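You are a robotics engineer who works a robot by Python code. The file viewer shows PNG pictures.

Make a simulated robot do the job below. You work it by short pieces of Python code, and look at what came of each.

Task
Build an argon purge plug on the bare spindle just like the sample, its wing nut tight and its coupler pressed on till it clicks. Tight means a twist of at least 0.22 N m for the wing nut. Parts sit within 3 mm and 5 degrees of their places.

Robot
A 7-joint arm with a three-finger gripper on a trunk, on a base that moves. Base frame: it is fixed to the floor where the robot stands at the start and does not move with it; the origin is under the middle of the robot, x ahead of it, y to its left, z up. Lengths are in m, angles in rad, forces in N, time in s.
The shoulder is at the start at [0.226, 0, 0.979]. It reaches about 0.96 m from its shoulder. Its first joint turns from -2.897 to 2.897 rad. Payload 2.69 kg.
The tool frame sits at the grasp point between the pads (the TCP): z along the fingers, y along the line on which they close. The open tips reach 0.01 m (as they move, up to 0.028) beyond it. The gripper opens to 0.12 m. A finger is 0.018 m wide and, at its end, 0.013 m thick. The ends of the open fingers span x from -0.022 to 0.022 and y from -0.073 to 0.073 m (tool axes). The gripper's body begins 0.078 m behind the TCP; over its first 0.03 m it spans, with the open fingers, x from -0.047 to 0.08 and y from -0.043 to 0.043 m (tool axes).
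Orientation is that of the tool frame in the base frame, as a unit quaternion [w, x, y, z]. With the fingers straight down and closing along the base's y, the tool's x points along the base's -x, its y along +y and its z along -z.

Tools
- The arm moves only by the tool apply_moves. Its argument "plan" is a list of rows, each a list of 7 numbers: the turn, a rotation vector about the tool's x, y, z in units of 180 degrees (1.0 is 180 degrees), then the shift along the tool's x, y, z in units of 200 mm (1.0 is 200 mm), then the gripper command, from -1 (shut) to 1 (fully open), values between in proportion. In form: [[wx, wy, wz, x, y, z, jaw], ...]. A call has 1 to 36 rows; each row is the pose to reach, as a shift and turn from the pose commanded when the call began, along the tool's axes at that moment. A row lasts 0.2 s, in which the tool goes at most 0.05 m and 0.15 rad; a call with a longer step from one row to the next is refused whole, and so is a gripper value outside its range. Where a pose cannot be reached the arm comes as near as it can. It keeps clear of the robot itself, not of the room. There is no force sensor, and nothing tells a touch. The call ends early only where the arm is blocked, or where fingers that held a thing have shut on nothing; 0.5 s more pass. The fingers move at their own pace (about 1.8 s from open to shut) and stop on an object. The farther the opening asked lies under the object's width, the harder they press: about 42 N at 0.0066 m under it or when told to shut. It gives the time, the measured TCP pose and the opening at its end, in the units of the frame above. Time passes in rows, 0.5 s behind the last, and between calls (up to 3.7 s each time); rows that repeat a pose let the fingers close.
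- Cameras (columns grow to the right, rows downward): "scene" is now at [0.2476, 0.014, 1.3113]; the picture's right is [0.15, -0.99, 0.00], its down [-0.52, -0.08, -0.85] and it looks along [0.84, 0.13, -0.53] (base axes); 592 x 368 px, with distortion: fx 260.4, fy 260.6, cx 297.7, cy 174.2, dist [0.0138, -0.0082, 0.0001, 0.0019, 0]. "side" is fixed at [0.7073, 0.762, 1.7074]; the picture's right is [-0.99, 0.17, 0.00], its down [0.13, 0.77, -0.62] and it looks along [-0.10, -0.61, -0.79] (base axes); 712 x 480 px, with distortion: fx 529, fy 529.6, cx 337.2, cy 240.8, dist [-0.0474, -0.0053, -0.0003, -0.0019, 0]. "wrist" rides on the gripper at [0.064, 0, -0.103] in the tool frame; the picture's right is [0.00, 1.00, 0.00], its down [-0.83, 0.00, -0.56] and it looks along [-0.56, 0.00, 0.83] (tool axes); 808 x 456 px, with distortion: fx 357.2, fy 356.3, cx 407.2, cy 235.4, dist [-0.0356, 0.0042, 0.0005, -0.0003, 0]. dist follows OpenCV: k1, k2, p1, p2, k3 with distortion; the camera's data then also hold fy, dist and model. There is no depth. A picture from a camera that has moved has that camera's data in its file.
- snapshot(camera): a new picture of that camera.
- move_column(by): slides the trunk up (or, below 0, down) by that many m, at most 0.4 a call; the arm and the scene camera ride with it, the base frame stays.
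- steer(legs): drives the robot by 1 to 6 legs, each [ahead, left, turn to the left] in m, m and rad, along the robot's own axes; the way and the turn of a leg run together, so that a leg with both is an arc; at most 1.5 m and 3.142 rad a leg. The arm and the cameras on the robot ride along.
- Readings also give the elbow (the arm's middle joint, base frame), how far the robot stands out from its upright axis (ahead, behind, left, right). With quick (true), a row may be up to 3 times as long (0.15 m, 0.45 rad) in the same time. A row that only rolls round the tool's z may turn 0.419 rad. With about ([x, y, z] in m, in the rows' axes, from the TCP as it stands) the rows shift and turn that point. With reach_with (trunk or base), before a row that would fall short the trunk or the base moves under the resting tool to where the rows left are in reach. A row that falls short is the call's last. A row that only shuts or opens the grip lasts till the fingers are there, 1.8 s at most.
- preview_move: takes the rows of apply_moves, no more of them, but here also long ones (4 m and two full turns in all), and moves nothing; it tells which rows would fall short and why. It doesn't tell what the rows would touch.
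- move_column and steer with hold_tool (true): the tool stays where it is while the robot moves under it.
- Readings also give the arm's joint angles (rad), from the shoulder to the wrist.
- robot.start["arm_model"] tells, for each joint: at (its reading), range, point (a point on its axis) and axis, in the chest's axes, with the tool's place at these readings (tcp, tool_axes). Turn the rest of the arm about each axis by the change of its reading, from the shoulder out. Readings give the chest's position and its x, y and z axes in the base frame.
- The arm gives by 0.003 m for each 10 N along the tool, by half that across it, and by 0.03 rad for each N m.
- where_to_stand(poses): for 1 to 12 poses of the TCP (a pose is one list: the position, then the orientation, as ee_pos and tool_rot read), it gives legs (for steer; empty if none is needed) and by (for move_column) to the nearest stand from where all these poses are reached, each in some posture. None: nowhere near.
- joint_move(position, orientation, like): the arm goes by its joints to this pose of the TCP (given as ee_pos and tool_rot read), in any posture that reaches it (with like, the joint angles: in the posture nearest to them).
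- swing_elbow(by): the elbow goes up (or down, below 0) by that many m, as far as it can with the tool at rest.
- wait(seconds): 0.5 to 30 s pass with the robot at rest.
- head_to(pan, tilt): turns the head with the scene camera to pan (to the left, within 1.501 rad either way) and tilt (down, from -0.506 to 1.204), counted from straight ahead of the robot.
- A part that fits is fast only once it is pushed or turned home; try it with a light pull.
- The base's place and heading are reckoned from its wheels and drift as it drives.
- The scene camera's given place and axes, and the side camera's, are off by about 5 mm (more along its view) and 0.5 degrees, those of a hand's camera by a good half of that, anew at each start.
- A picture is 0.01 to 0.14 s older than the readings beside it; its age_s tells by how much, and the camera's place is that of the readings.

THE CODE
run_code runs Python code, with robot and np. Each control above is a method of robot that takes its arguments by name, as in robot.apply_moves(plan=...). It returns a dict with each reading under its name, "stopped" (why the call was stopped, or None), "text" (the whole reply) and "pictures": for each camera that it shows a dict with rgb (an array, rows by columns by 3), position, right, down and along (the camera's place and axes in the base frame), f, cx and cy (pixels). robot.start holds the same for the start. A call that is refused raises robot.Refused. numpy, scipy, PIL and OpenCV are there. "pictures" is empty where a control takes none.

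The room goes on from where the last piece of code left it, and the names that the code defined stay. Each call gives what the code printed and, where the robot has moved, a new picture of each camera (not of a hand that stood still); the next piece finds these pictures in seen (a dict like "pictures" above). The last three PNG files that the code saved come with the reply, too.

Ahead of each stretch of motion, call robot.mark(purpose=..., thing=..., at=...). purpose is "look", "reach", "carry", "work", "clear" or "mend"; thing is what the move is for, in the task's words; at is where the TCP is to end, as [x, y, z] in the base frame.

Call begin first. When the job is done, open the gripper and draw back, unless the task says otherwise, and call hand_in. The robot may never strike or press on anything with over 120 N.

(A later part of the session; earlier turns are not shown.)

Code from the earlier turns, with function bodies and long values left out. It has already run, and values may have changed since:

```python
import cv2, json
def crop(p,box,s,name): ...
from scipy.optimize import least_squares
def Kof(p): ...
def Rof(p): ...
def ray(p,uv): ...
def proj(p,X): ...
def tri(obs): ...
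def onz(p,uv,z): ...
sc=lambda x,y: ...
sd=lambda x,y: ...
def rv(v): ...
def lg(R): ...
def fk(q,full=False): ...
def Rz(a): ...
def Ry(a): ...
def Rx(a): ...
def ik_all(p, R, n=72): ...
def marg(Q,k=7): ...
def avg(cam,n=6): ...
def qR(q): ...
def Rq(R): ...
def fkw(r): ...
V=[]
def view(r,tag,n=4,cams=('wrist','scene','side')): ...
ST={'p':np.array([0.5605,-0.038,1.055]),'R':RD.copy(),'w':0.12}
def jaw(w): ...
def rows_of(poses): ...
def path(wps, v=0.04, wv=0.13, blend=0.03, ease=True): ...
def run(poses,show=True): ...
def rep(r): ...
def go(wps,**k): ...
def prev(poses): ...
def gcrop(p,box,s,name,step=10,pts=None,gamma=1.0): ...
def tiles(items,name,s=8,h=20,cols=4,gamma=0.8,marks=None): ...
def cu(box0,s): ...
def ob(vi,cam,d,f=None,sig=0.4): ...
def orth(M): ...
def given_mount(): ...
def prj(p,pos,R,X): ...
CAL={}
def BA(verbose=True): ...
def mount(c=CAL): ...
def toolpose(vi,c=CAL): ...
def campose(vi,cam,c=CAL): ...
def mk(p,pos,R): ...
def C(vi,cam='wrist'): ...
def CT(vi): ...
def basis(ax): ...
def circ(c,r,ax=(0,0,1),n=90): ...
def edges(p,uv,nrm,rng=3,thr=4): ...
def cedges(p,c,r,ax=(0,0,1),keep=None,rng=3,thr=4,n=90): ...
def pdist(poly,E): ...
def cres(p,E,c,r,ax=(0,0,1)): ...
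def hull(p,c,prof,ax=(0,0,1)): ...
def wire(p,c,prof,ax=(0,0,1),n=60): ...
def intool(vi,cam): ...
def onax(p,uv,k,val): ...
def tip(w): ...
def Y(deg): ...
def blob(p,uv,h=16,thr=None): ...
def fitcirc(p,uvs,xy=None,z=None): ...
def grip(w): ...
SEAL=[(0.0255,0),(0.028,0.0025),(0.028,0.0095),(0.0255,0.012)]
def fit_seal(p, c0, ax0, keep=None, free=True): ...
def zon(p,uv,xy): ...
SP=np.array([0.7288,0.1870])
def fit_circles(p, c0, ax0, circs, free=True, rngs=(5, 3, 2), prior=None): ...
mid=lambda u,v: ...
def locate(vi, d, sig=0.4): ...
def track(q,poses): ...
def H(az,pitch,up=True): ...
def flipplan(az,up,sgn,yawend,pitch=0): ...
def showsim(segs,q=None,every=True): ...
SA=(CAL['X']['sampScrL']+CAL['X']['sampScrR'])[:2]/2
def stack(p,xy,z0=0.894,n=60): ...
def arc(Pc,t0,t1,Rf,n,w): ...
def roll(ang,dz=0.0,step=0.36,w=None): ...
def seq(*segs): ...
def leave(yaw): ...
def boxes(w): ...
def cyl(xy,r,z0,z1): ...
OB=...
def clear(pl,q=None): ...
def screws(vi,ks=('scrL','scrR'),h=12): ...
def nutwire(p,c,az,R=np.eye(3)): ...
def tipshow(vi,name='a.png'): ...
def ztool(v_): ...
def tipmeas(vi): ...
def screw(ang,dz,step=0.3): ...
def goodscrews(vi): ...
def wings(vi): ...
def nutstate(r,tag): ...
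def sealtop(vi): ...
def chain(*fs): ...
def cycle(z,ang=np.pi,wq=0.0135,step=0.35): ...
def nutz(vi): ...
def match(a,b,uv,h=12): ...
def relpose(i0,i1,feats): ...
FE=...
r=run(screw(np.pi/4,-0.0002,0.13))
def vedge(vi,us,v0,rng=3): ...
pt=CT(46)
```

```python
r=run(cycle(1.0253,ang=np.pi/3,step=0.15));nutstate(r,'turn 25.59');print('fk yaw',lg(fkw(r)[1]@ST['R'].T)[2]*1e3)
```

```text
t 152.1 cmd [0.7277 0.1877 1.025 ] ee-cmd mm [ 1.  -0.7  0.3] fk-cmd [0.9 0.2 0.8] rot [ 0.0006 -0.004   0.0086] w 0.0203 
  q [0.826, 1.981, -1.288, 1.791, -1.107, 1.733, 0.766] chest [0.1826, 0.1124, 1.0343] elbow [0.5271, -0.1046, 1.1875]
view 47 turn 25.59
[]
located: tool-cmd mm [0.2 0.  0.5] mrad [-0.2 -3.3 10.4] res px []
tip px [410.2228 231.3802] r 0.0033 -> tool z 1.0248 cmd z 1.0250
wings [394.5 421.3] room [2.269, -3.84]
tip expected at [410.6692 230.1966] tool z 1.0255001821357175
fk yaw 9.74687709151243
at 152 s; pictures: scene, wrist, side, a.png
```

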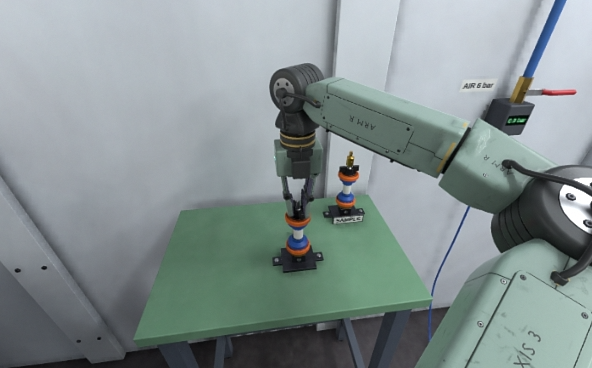

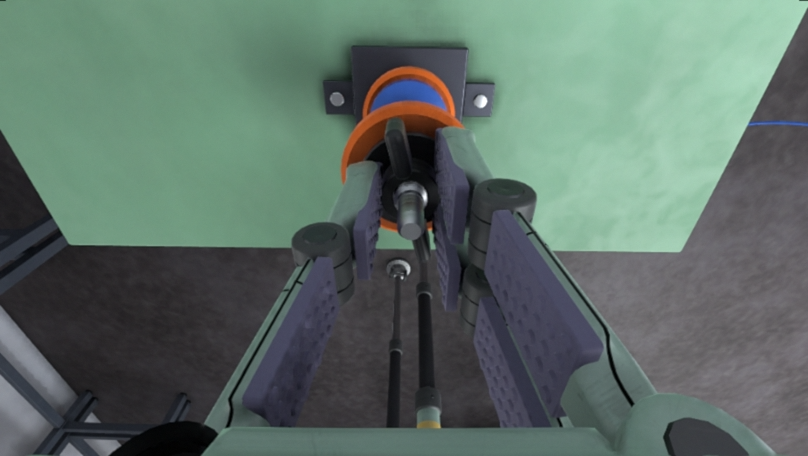

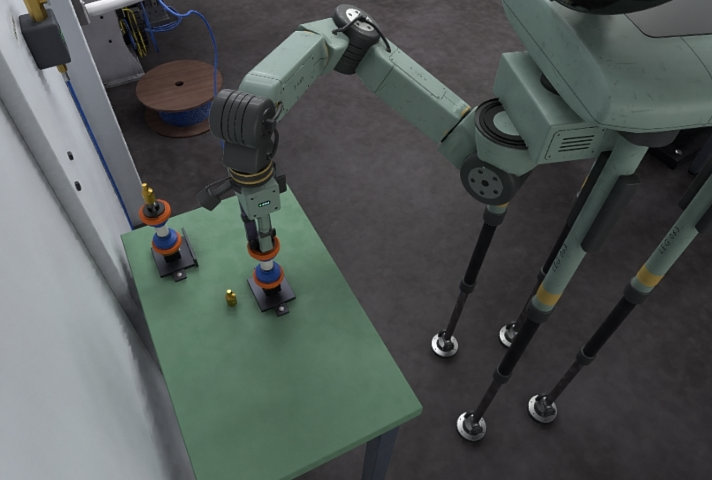

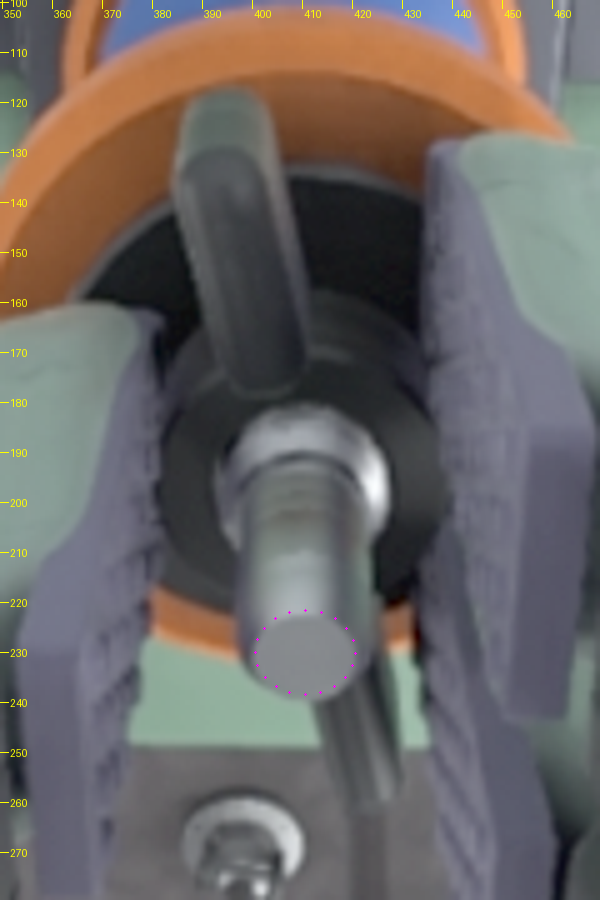

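```python
r=run(screw(0.17,0,0.045));nutstate(r,'turn 25.76');print('fk yaw',lg(fkw(r)[1]@ST['R'].T)[2]*1e3)
for i in (47,48): locate(i,screws(i))
```

```text
t 153.3 cmd [0.7278 0.1878 1.025 ] ee-cmd mm [ 1.6 -0.7  0.1] fk-cmd [1.3 0.4 0.9] rot [-0.0019 -0.0021  0.0176] w 0.0203 
  q [0.831, 2.005, -1.306, 1.787, -1.087, 1.712, 0.915] chest [0.1827, 0.1123, 1.0342] elbow [0.5255, -0.1034, 1.1958]
view 48 turn 25.76
[]
located: tool-cmd mm [ 0.6 -0.1  0.4] mrad [ 0.  -1.5 18.5] res px []
tip px [409.1845 232.5971] r 0.0033 -> tool z 1.0241 cmd z 1.0250
wings [388.9 425.5] room [2.094, -4.014]
tip expected at [410.6706 230.3108] tool z 1.0254353114978063
fk yaw 17.86189316365426
located: tool-cmd mm [0.9 0.2 0.1] mrad [ 0.1 -4.  10.8] res px [ 0.4  0.1 -0.4 -0.6]
located: tool-cmd mm [ 1.3 -0.2 -0. ] mrad [ 0.  -2.1 18.8] res px [ 0.6 -0.  -0.5 -0.5]
at 153 s; pictures: scene, wrist, side, a.png
```

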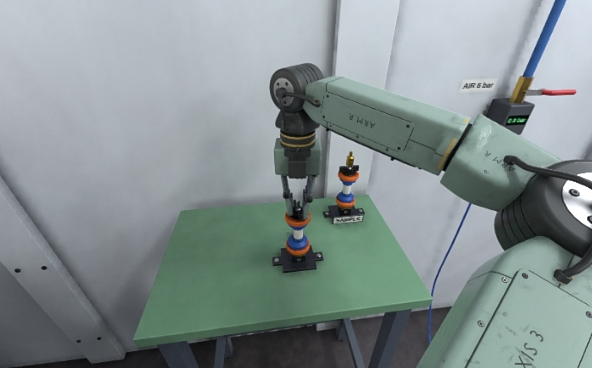

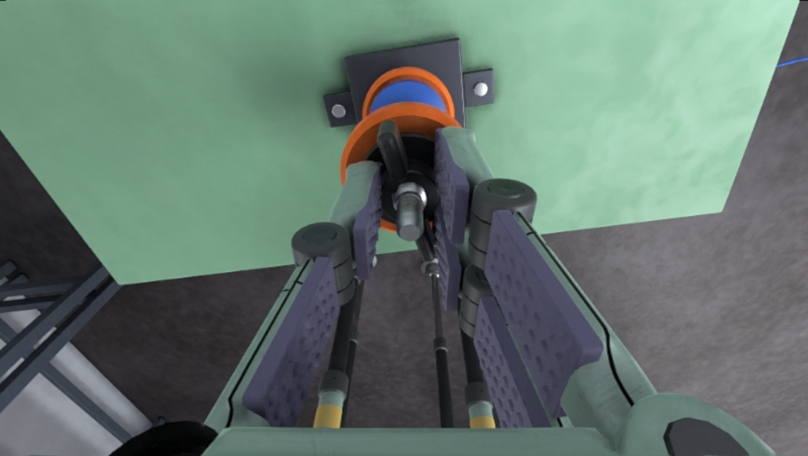

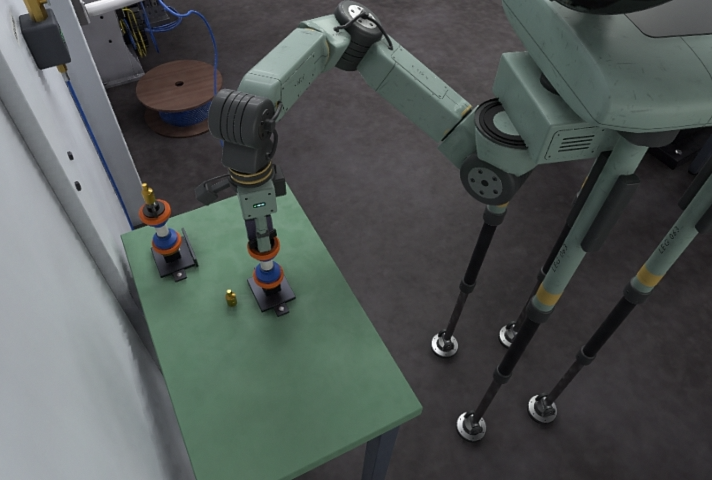

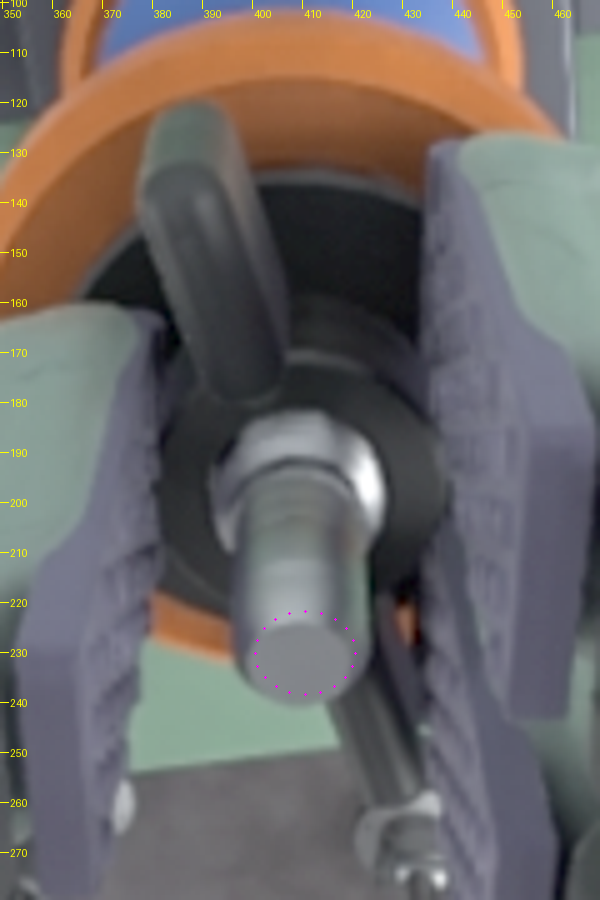

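```python
def boxpts(lo,hi,n=12):
    out=[];import itertools
    for k in range(3):
        for a,b in itertools.product(*[(lo[j],hi[j]) for j in range(3) if j!=k]):
            for t in np.linspace(lo[k],hi[k],n): q=[a,b];q.insert(k,t);out.append(q)
    return np.array(out)
Bp=boxpts((-.027,-.043,-.14),(.027,.043,-.078))
gcrop(V[21]['side'],(215,130,305,275),7,'a.png',pts=proj(intool(21,'side'),Bp),gamma=0.7)
CP=CAL['X']['coupler'][:2].copy()
COUP=[(0.009,0),(0.009,0.012),(0.009,0.023),(0.0035,0.027),(0.0046,0.033),(0.0035,0.040)]
gcrop(V[2]['wrist'],(700,205,805,290),8,'b.png',pts=wire(C(2),[*CP,0.8485],COUP,n=40))
gcrop(V[19]['wrist'],(660,285,760,380),8,'c.png',pts=wire(C(19),[*SA,1.017],COUP,n=40))
print(np.degrees(np.arctan2(ST['R'][1,0],ST['R'][0,0]))-180,CP-SP)
```

```text
-173.3262257417932 [0.0754 0.0163]
at 153 s; pictures: a.png, b.png, c.png
```

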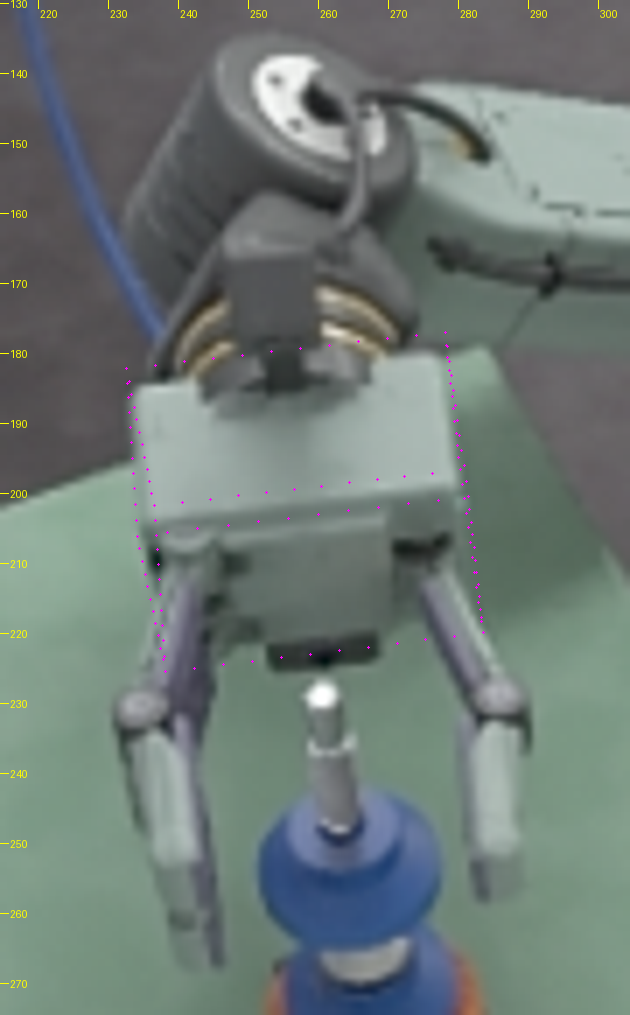

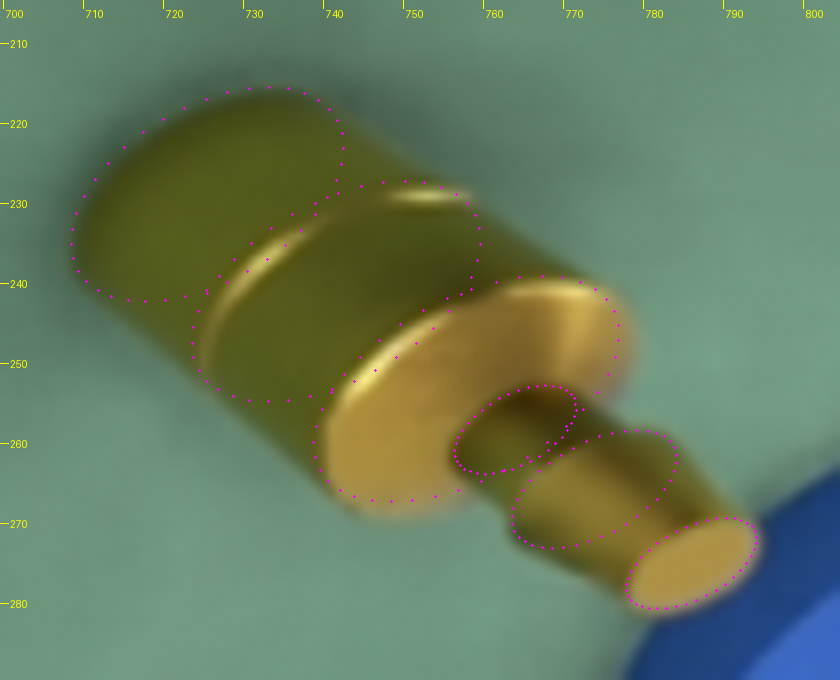

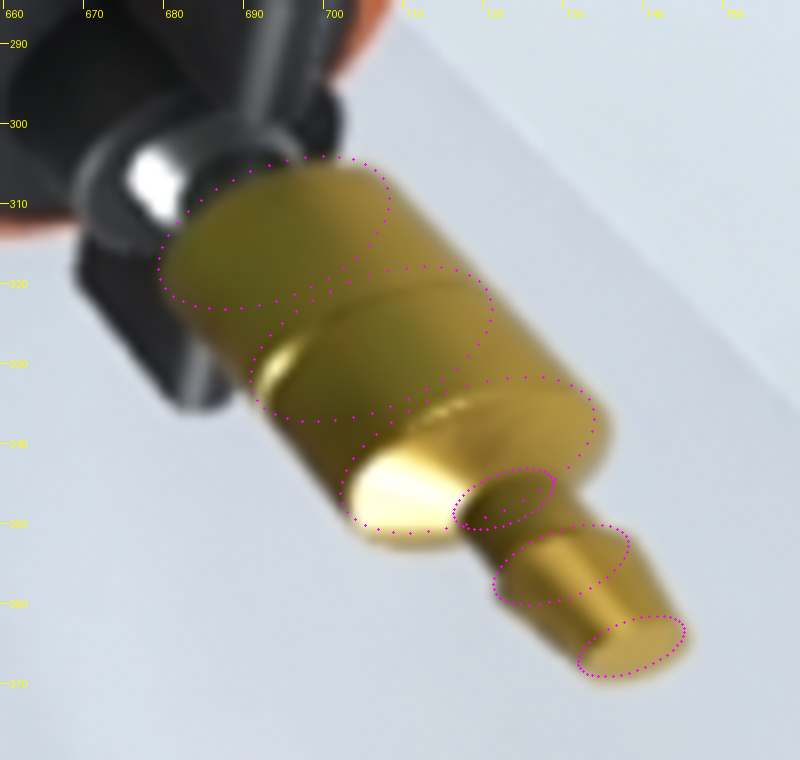

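```python
COUP=[(0.009,0),(0.009,0.013),(0.009,0.024),(0.0035,0.027),(0.0046,0.033),(0.0035,0.040)]
OB['spindle']=np.vstack([OB['spindle'],cyl(SP,.027,.994,1.014)])
RC=Y(282)@Rx(np.radians(3));print(RC[:,2]);u=RC[:,1]*[1,1,0]
GC=np.r_[CP,0.8485+0.012]-RC[:,2]*0.023
g=ST['p'].copy()
pl=seq(('g',0.042),([([g[0],g[1],1.075],None,None),(np.r_[CP,1.068]+u*0.018,Y(235),0.036),(GC-RC[:,2]*0.105+u*0.008,RC,0.034),(GC-RC[:,2]*0.042,None,None)],dict(blend=0.018,v=0.03)))
S0=dict(ST);ST.update(p=pl[2][0],R=pl[2][1],w=pl[2][2]);clear(pl[3:]+[(GC-RC[:,2]*0.02,RC,0.03),(GC,RC,0.03)]);ST.update(S0);prev(pl)
print(np.array([p_[0] for p_ in pl]))
```

```text
[-0.0512 -0.0109 -0.9986]
spindle hand 0.011 at row 17 after row 3: 0.011 forearm axis 0.092
sample hand 0.083 at row 15 after row 3: 0.083 forearm axis 0.159
rows 18 q end [ 0.63  1.65 -1.43  1.61 -1.45  1.74 -0.79] err 4.529693695659187e-05
every row is in reach
[[0.7278 0.1878 1.025 ]
 [0.7278 0.1878 1.0394]
 [0.7288 0.188  1.0668]
 [0.7391 0.1901 1.0742]
 [0.7532 0.193  1.0731]
 [0.7674 0.1959 1.0721]
 [0.7815 0.1988 1.071 ]
 [0.7957 0.2017 1.0699]
 [0.8098 0.2046 1.0689]
 [0.8204 0.2067 1.0651]
 [0.8213 0.2069 1.0538]
 [0.8208 0.2068 1.0414]
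 [0.8203 0.2067 1.0291]
 [0.8198 0.2066 1.0168]
 [0.8193 0.2065 1.0044]
 [0.8186 0.2063 0.9914]
 [0.8151 0.2056 0.9683]
 [0.81   0.2045 0.9395]
 [0.8076 0.204  0.9254]]
at 153 s; pictures: scene, wrist, side
```

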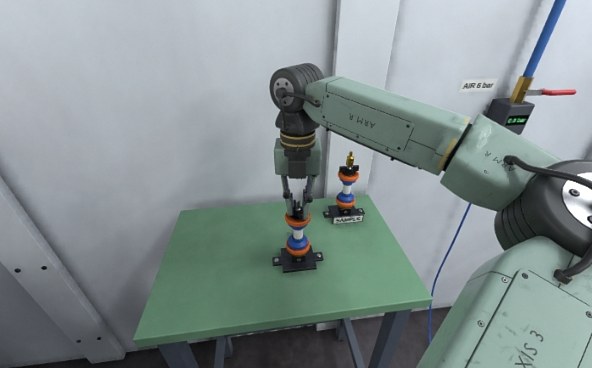

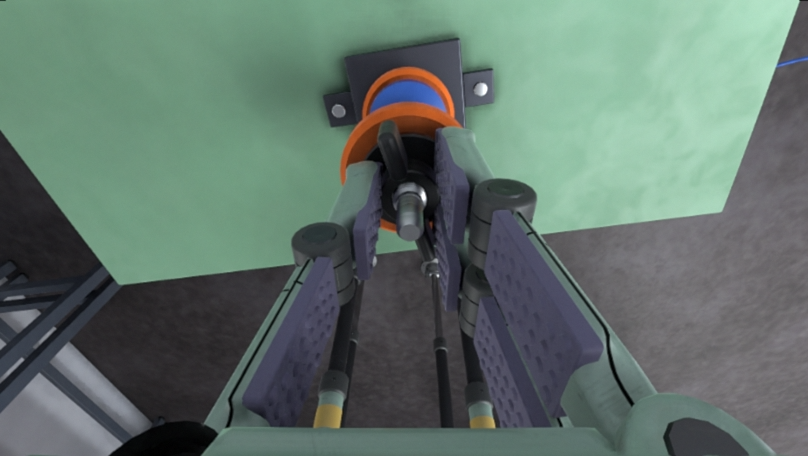

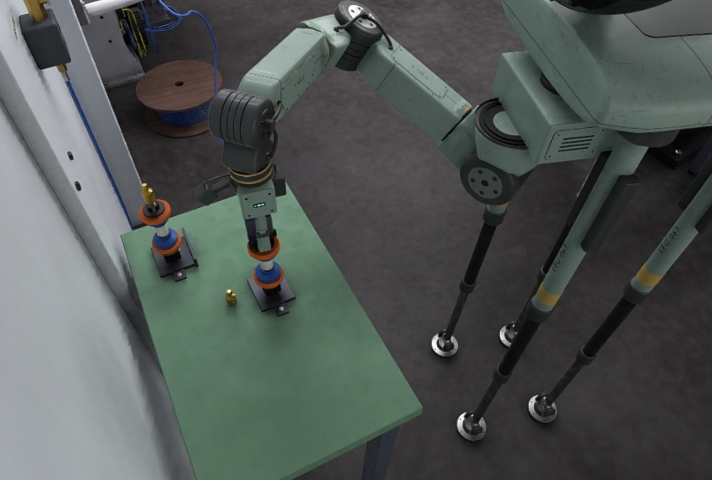

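```python
robot.mark(purpose='clear',thing='wing nut',at=[float(x) for x in g])
r=run(pl[:1]);v=view(r,'nut released',cams=('wrist',));print('fk yaw',lg(fkw(r)[1]@ST['R'].T)[2]*1e3)
robot.mark(purpose='reach',thing='coupler',at=[float(x) for x in GC])
r=run(pl[1:]);v=view(r,'hover coupler')
tp,tR=locate(-1,{});p=C(-1)
tiles([(V[-1]['wrist'],proj(p,CAL['X'][k])[0],k) for k in ('scrL','scrR','coupler','sampScrL')],'b.png')
gcrop(V[-1]['wrist'],(360,100,460,210),8,'a.png',pts=wire(p,[*CP,0.8485],COUP,n=40))
```

```text
t 154.0 cmd [0.7278 0.1878 1.025 ] ee-cmd mm [-0.2 -0.6 -0.8] fk-cmd [-0.1  0.1 -0.6] rot [-0.002  -0.0001  0.0016] w 0.0425 
  q [0.834, 2.007, -1.309, 1.792, -1.084, 1.709, 0.934] chest [0.1826, 0.1124, 1.0341] elbow [0.5236, -0.1062, 1.194]
view 49 nut released
fk yaw -0.5035051367073426
t 158.1 cmd [0.8076 0.204  0.9254] ee-cmd mm [ 0.4  0.1 -0.2] fk-cmd [-0.9  0.4 -0. ] rot [-0.0005  0.0016 -0.0053] w 0.0337 
  q [0.628, 1.799, -1.48, 1.566, -1.307, 1.702, -0.813] chest [0.1815, 0.112, 1.0357] elbow [0.5871, -0.0675, 1.1231]
view 50 hover coupler
located: tool-cmd mm [-0.4  0.1 -0.5] mrad [-4.6  0.9 -5.2] res px []
at 158 s; pictures: scene, wrist, side, b.png, a.png
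```

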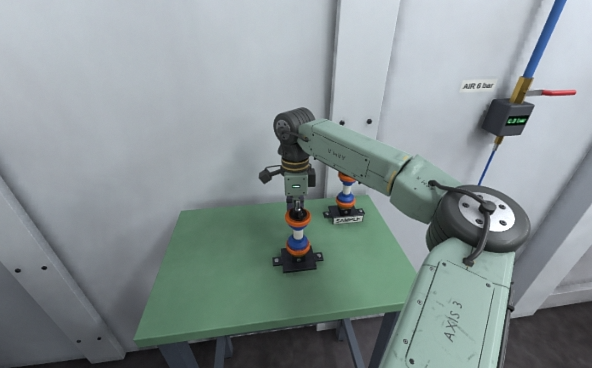

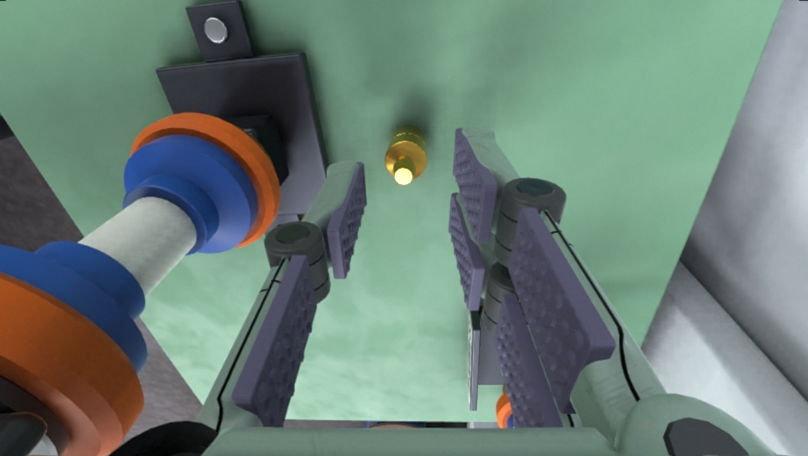

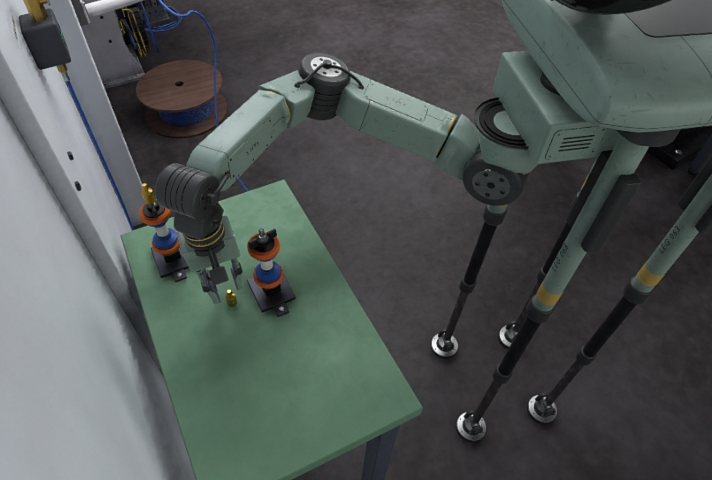

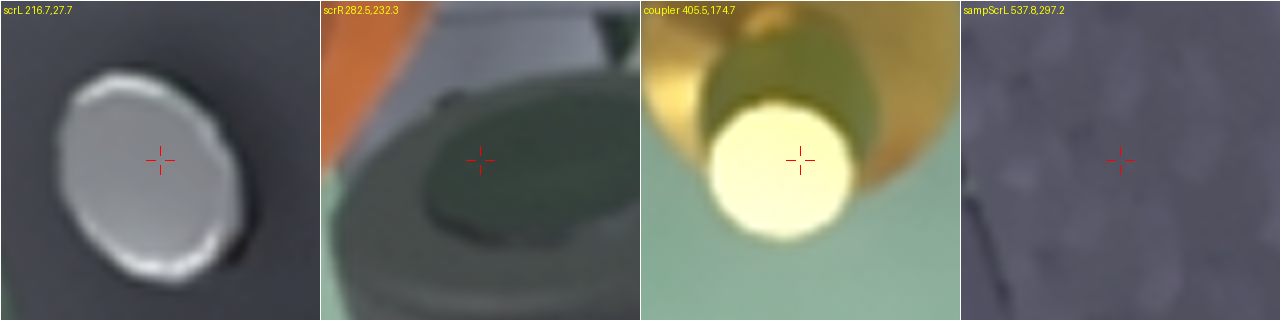

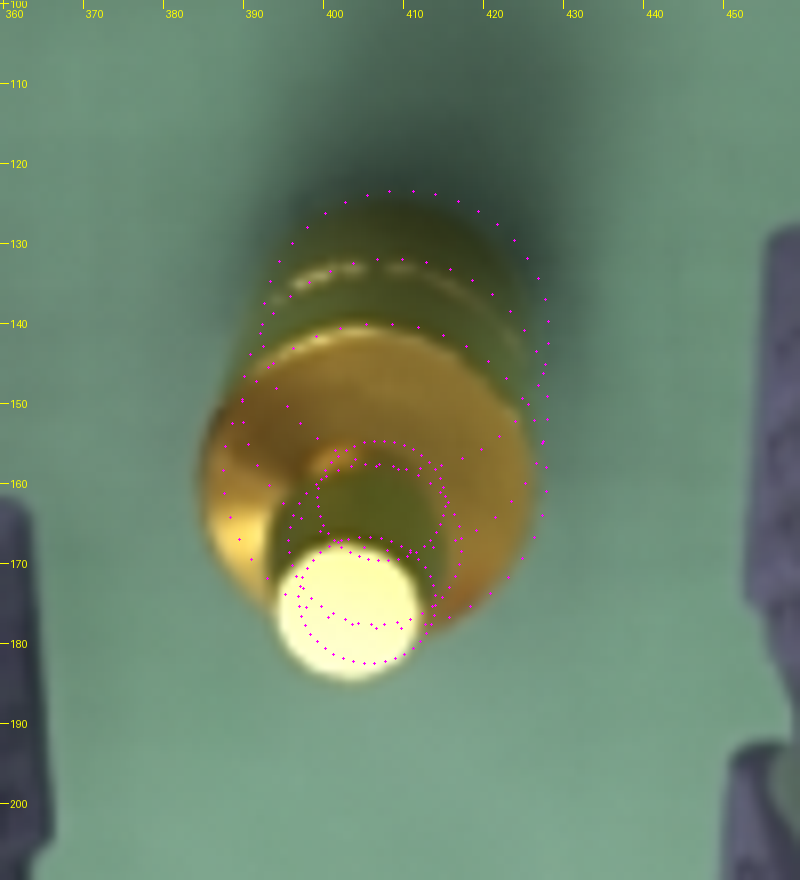

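```python
tp,tR=locate(50,{'scrL':(215.3,29.6),'coupler':(403.1,176.1)});off=tp-ST['p']
g=GC-off*0.8-u*0.0008
robot.mark(purpose='reach',thing='coupler',at=[float(x) for x in GC])
r=run(seq(([(g,None,0.029)],dict(v=0.014)),('g',0.0)))
if 0.0145<r['grip_width']<0.0195 and not r['stopped']:
    v=view(r,'grip coupler',cams=('wrist',))
    robot.mark(purpose='carry',thing='coupler onto the spindle',at=[*SP,1.052])
    hv=np.r_[SP,1.074]-Y(282)[:,0]*0.010
    pl=seq(([(GC-RC[:,2]*0.04+u*0.003,None,None),(np.r_[CP,1.03]+u*0.014,None,None),(np.r_[CP,1.082]-u*0.02,Y(282),None),(hv+u*0.006+[0,0,0.006],None,None)],dict(v=0.035,blend=0.02)),([(hv,None,None)],dict(v=0.01)));clear(pl)
    r=run(pl);v=view(r,'coupler by tip')
    tp,tR=locate(-1,screws(-1,('scrL','sampScrL')));p=C(-1)
    gcrop(V[-1]['wrist'],(360,110,460,240),8,'a.png',pts=np.vstack([wire(CT(-1),[0,0.0009,0.035],COUP,[0,0,-1],n=30),wire(p,[*SP,1.0308],[(0.0033,0)],n=20)]))
    gcrop(V[-2]['wrist'],(360,110,460,240),8,'b.png',pts=wire(CT(-1),[0,0.0009,0.035],COUP,[0,0,-1],n=30))
```

```text
located: tool-cmd mm [ 0.3  0.8 -0.5] mrad [-4.4  0.9 -5.4] res px [-0.1 -0.2  0.4 -0. ]
t 160.0 cmd [0.8044 0.2027 0.8839] ee-cmd mm [-1.6 -1.7  1.7] fk-cmd [-2.5 -0.8  0.9] rot [-0.0031  0.0014  0.0032] w 0.0181 
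  q [0.648, 1.749, -1.527, 1.62, -1.354, 1.646, -0.803] chest [0.1815, 0.1119, 1.0357] elbow [0.586, -0.0717, 1.0993]
view 51 grip coupler
spindle hand 0.010 at row 0 after row 3: 0.017 forearm axis 0.110
sample hand 0.082 at row 1 after row 3: 0.094 forearm axis 0.167
rows 11 q end [ 0.81  1.99 -1.2   1.69 -1.09  1.85 -0.75] err 4.161213799352232e-05
t 162.5 cmd [0.7309 0.1772 1.074 ] ee-cmd mm [-0.8 -0.1 -1.3] fk-cmd [-1.1  0.3  0.5] rot [-0.0025 -0.0031 -0.0012] w 0.0181 
  q [0.808, 1.99, -1.199, 1.696, -1.093, 1.855, -0.742] chest [0.1815, 0.1119, 1.0356] elbow [0.5288, -0.1003, 1.1949]
view 52 coupler by tip
located: tool-cmd mm [-0.7  1.9 -0.1] mrad [-1.9 -2.2 -4.3] res px [ 0.3 -1.8 -0.1  1.3]
at 163 s; pictures: scene, wrist, side, a.png, b.png
```

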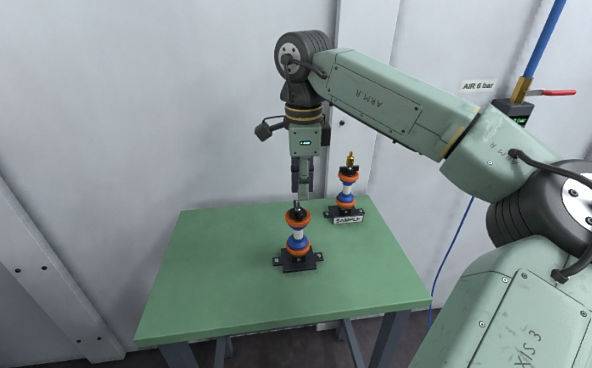

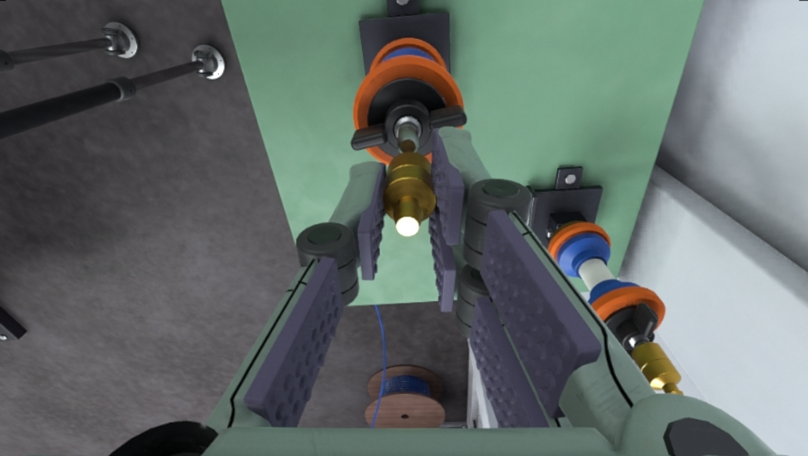

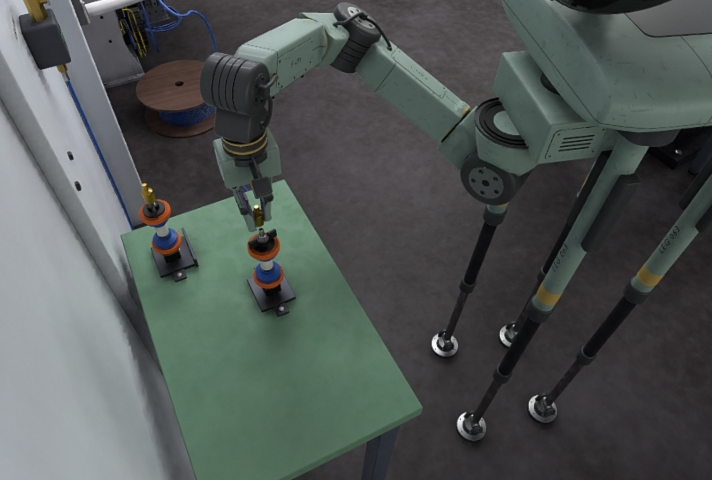

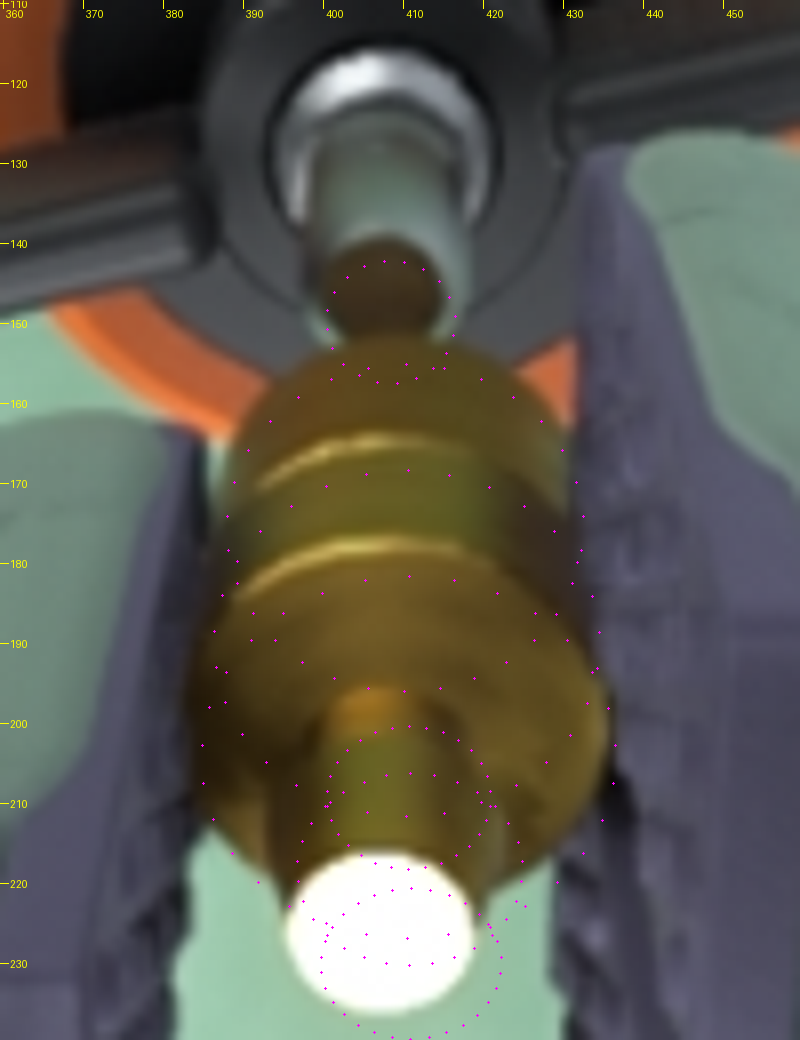

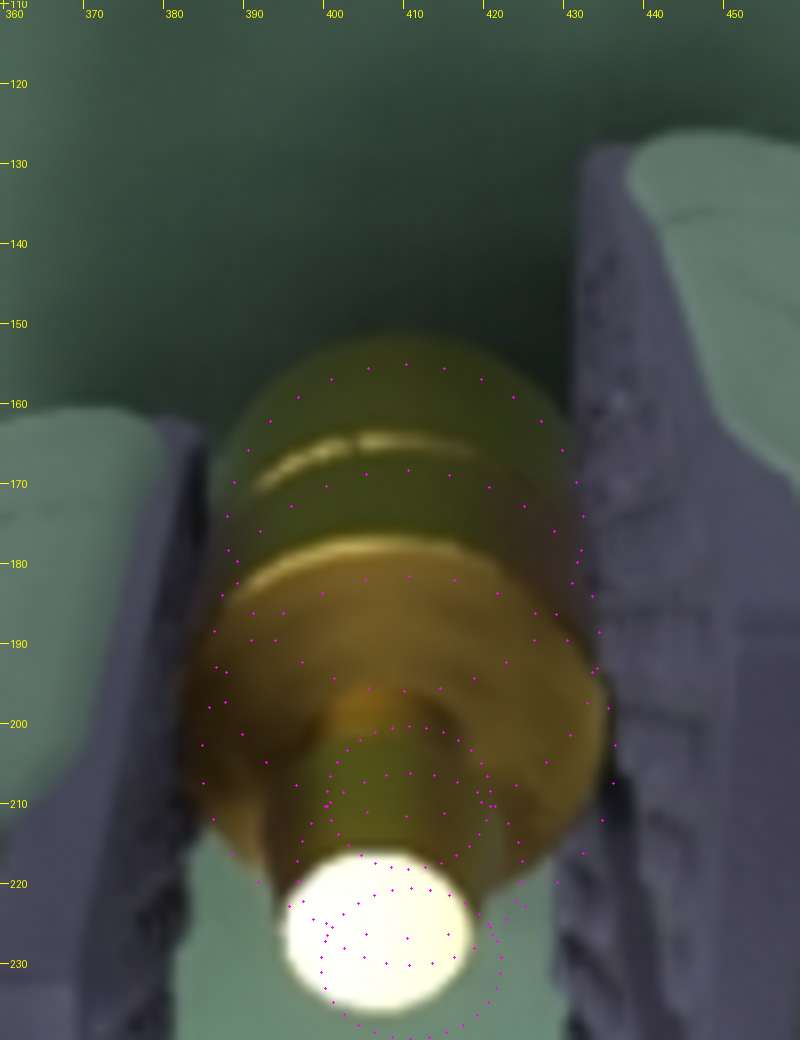

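```python
CAL['X']['spTop']=np.r_[SP,1.0308]
d=screws(52,('sampScrL',));d['spTop']=(407.3,146.6)
tp,tR=locate(52,d);pt=CT(52)
tp1,tR1=locate(51,{});zb=(tR1.T@(np.r_[CP,0.8485]-tp1));print('bottom by grasp geometry',zb)
top=onax(pt,(407.2,226.1),2,zb[2]-0.040);print('top',top)
for vi in (51,52):
    E=cedges(CT(vi),[0.001,0.0009,zb[2]],0.0092,keep=lambda u_,v_:v_<166,rng=2.5,thr=1.5)
    s=least_squares(lambda x:cres(pt,E,[*x,zb[2]],0.0092),[0.001,0.0009],x_scale=1e-3,loss='cauchy',f_scale=.4);print(vi,'bottom',s.x,fitcirc(pt,E,z=zb[2]))
bot=np.r_[s.x,zb[2]];axc=(top-bot)/np.linalg.norm(top-bot);print('axis',axc)
print('spindle tip in tool',tR.T@(CAL['X']['spTop']-tp),onax(pt,d['spTop'],2,tp[2]-1.0308))
gcrop(V[52]['wrist'],(360,110,460,240),8,'a.png',pts=np.vstack([wire(pt,bot,[(0.0092,0),(0.0092,0.013),(0.0092,0.024),(0.0046,0.033),(0.0036,0.04)],axc,n=40),wire(C(52),[*SP,1.0308],[(0.0033,0)],n=20)]))
```

```text
located: tool-cmd mm [ 0.   0.5 -0.7] mrad [-3.8 -2.  -2.6] res px [ 0.2 -0.1  0.2 -0. ]
located: tool-cmd mm [-1.9 -1.2  0.5] mrad [-3.6  0.5  3.2] res px []
bottom by grasp geometry [0.0015 0.0039 0.0357]
top [ 0.0011 -0.0003 -0.0043]
51 bottom [0.0011 0.0006] [-0.      0.0009  0.0102]
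52 bottom [0.0011 0.0006] [0.001  0.0007 0.0093]
axis [-0.0002 -0.0229 -0.9997]
spindle tip in tool [ 0.0097 -0.0002  0.0425] [ 0.0097 -0.0003  0.0425]
at 163 s; pictures: a.png
```

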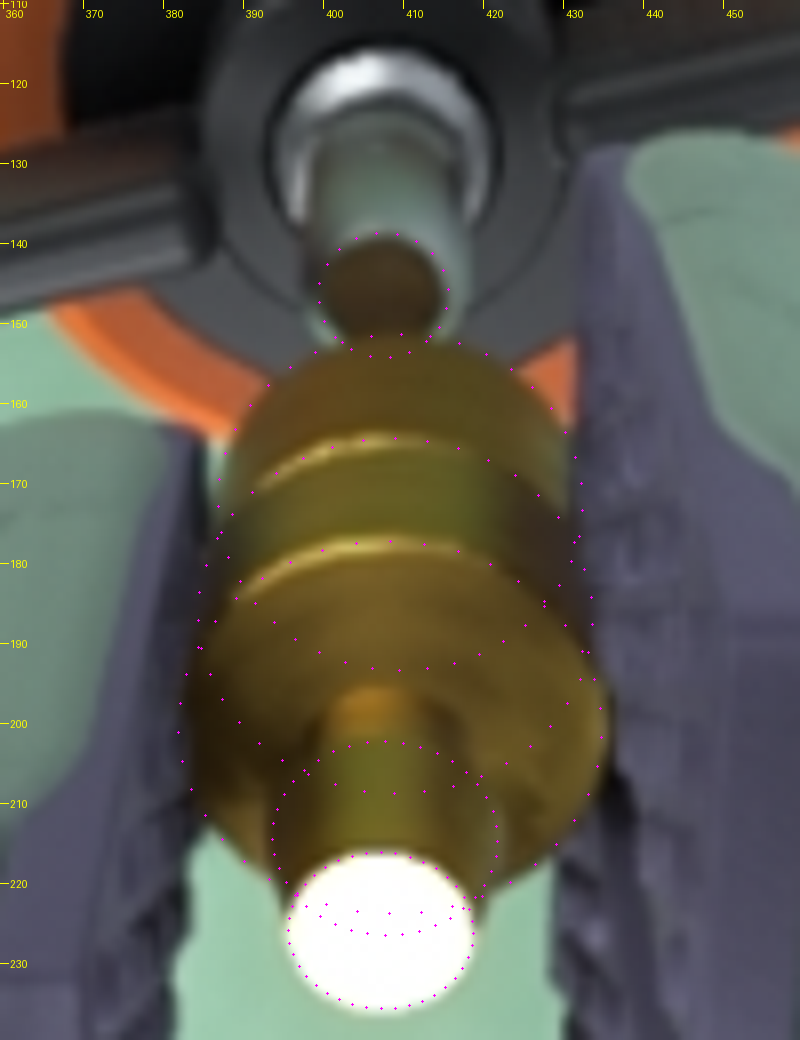

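```python
BOT=np.array([0.0011,0.0008,0.0357]);RI=Y(282)@Rx(np.radians(1.4));print(RI@axc)
off=tp-ST['p'];xy=(np.r_[SP,0]-RI@BOT-off*0.6)[:2];print(xy)
robot.mark(purpose='carry',thing='coupler onto the spindle',at=[*xy,1.061])
r=run(seq(([([*xy,1.072],RI,None)],dict(v=0.005)),([([*xy,1.061],None,None)],dict(v=0.003))));v=view(r,'coupler started')
def coupstate(vi):
    tp,tR=locate(vi,screws(vi,('sampScrL',)));w=V[vi]['wrist'];pt=CT(vi)
    a=w['rgb'][205:275,385:430,2].astype(float);iy,ix=np.unravel_index(cv2.blur(a,(11,11)).argmax(),a.shape);b=blob(w,(385+ix,205+iy),18)
    t=onax(pt,b,0,0.0011);X=zon(C(vi),b,SP);print('top px',np.round(b,1),'in tool',t,'top z %.4f'%(tp+tR@t)[2],'by axis %.4f'%X[2],'(sample 1.0569)')
    gcrop(w,(350,100,470,260),6,'a.png')
coupstate(-1)
```

```text
[0.0016 0.0001 1.    ]
[0.7291 0.1857]
t 164.4 cmd [0.7291 0.1857 1.061 ] ee-cmd mm [-1.2 -0.8  0.6] fk-cmd [-1.2 -0.6  0.5] rot [-0.0029 -0.002  -0.0012] w 0.0181 
  q [0.789, 1.977, -1.223, 1.705, -1.089, 1.847, -0.723] chest [0.1815, 0.112, 1.0356] elbow [0.5374, -0.0959, 1.1881]
view 53 coupler started
located: tool-cmd mm [-0.6  0.   0.6] mrad [-1.6 -3.3 -1.9] res px [ 0.6 -0.2]
top px [406.7 231.9] in tool [ 0.0011 -0.0004 -0.0076] top z 1.0692 by axis 1.0694 (sample 1.0569)
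at 164 s; pictures: scene, wrist, side, a.png
```

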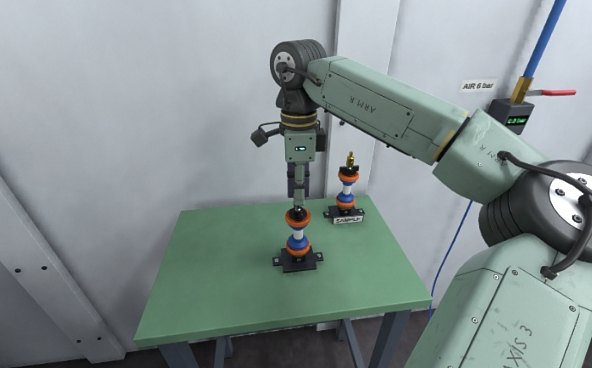

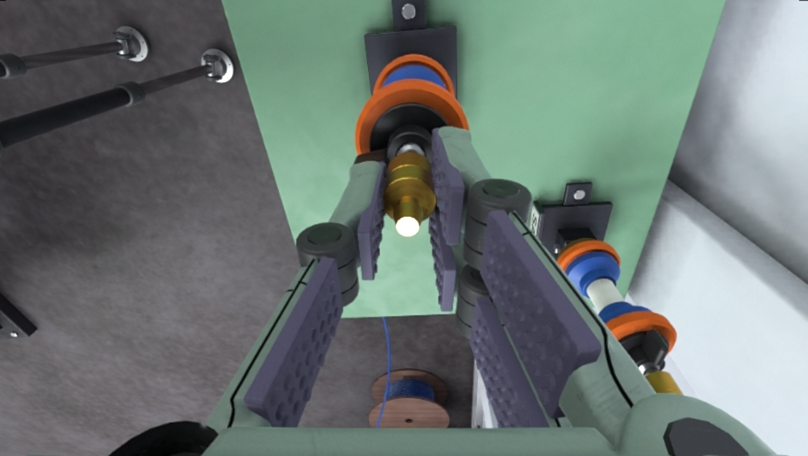

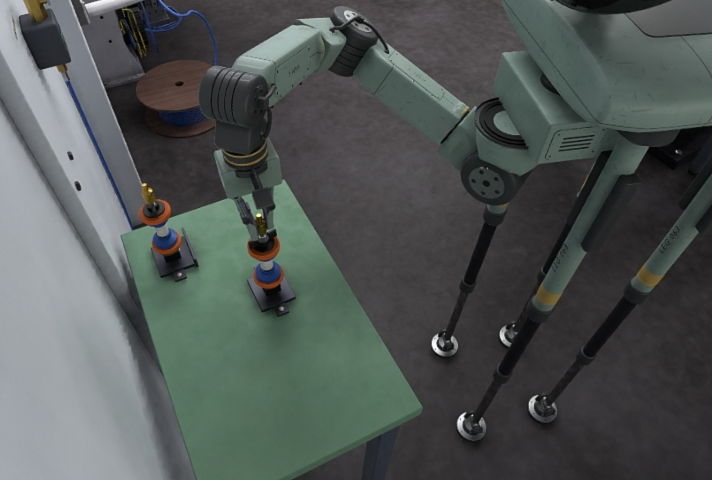

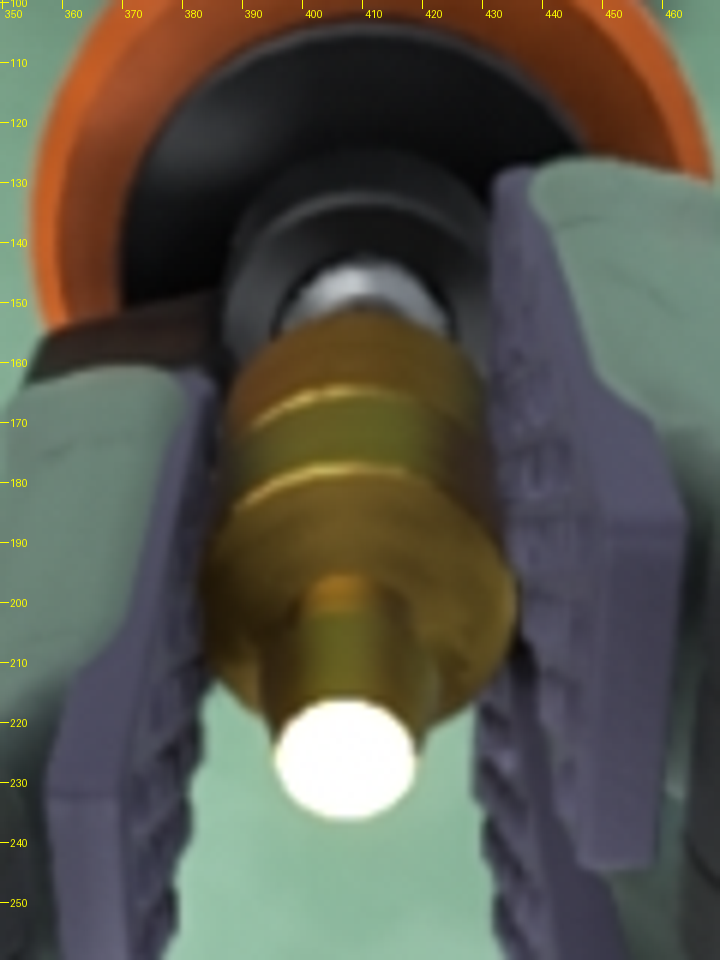

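```python
def coupstate(vi):
    tp,tR=locate(vi,screws(vi,('sampScrL','scrL')));w=V[vi]['wrist'];pt=CT(vi)
    m=(w['rgb'][190:275,385:430].min(2)>205);iy,ix=np.nonzero(m);b=(385+ix.mean(),190+iy.mean())
    t=onax(pt,b,0,0.0011);X=zon(C(vi),b,SP);print('top px',np.round(b,1),m.sum(),'in tool',t,'top z %.4f'%(tp+tR@t)[2],'by axis %.4f'%X[2],'(sample 1.0569)')
    gcrop(w,(350,100,470,260),6,'a.png')
coupstate(53)
robot.mark(purpose='work',thing='coupler, pressed on till it clicks',at=[*xy,1.053])
r=run(seq(([([*xy,1.0465],None,None)],dict(v=0.0025))));v=view(r,'coupler pressed');coupstate(-1)
```

```text
located: tool-cmd mm [-0.3  0.   0.4] mrad [-1.5 -3.5 -2.3] res px [ 0.3 -0.3  0.4  0. ]
top px [407.1 226.3] 343 in tool [ 0.0011 -0.0003 -0.0045] top z 1.0659 by axis 1.0662 (sample 1.0569)
t 165.9 cmd [0.7291 0.1857 1.0465] ee-cmd mm [-0.7 -1.   6.6] fk-cmd [-0.4  0.3  6.4] rot [-0.0011 -0.0061 -0.004 ] w 0.0181 
  q [0.792, 1.965, -1.23, 1.724, -1.101, 1.831, -0.716] chest [0.1821, 0.1117, 1.0348] elbow [0.5346, -0.097, 1.1815]
view 54 coupler pressed
located: tool-cmd mm [-0.4  0.2  6.2] mrad [ 0.7 -8.9 -3.3] res px [ 0.3 -0.2 -0.2 -0.1]
top px [407.8 226.5] 339 in tool [ 0.0011 -0.0001 -0.0046] top z 1.0573 by axis 1.0573 (sample 1.0569)
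at 166 s; pictures: scene, wrist, side, a.png
```

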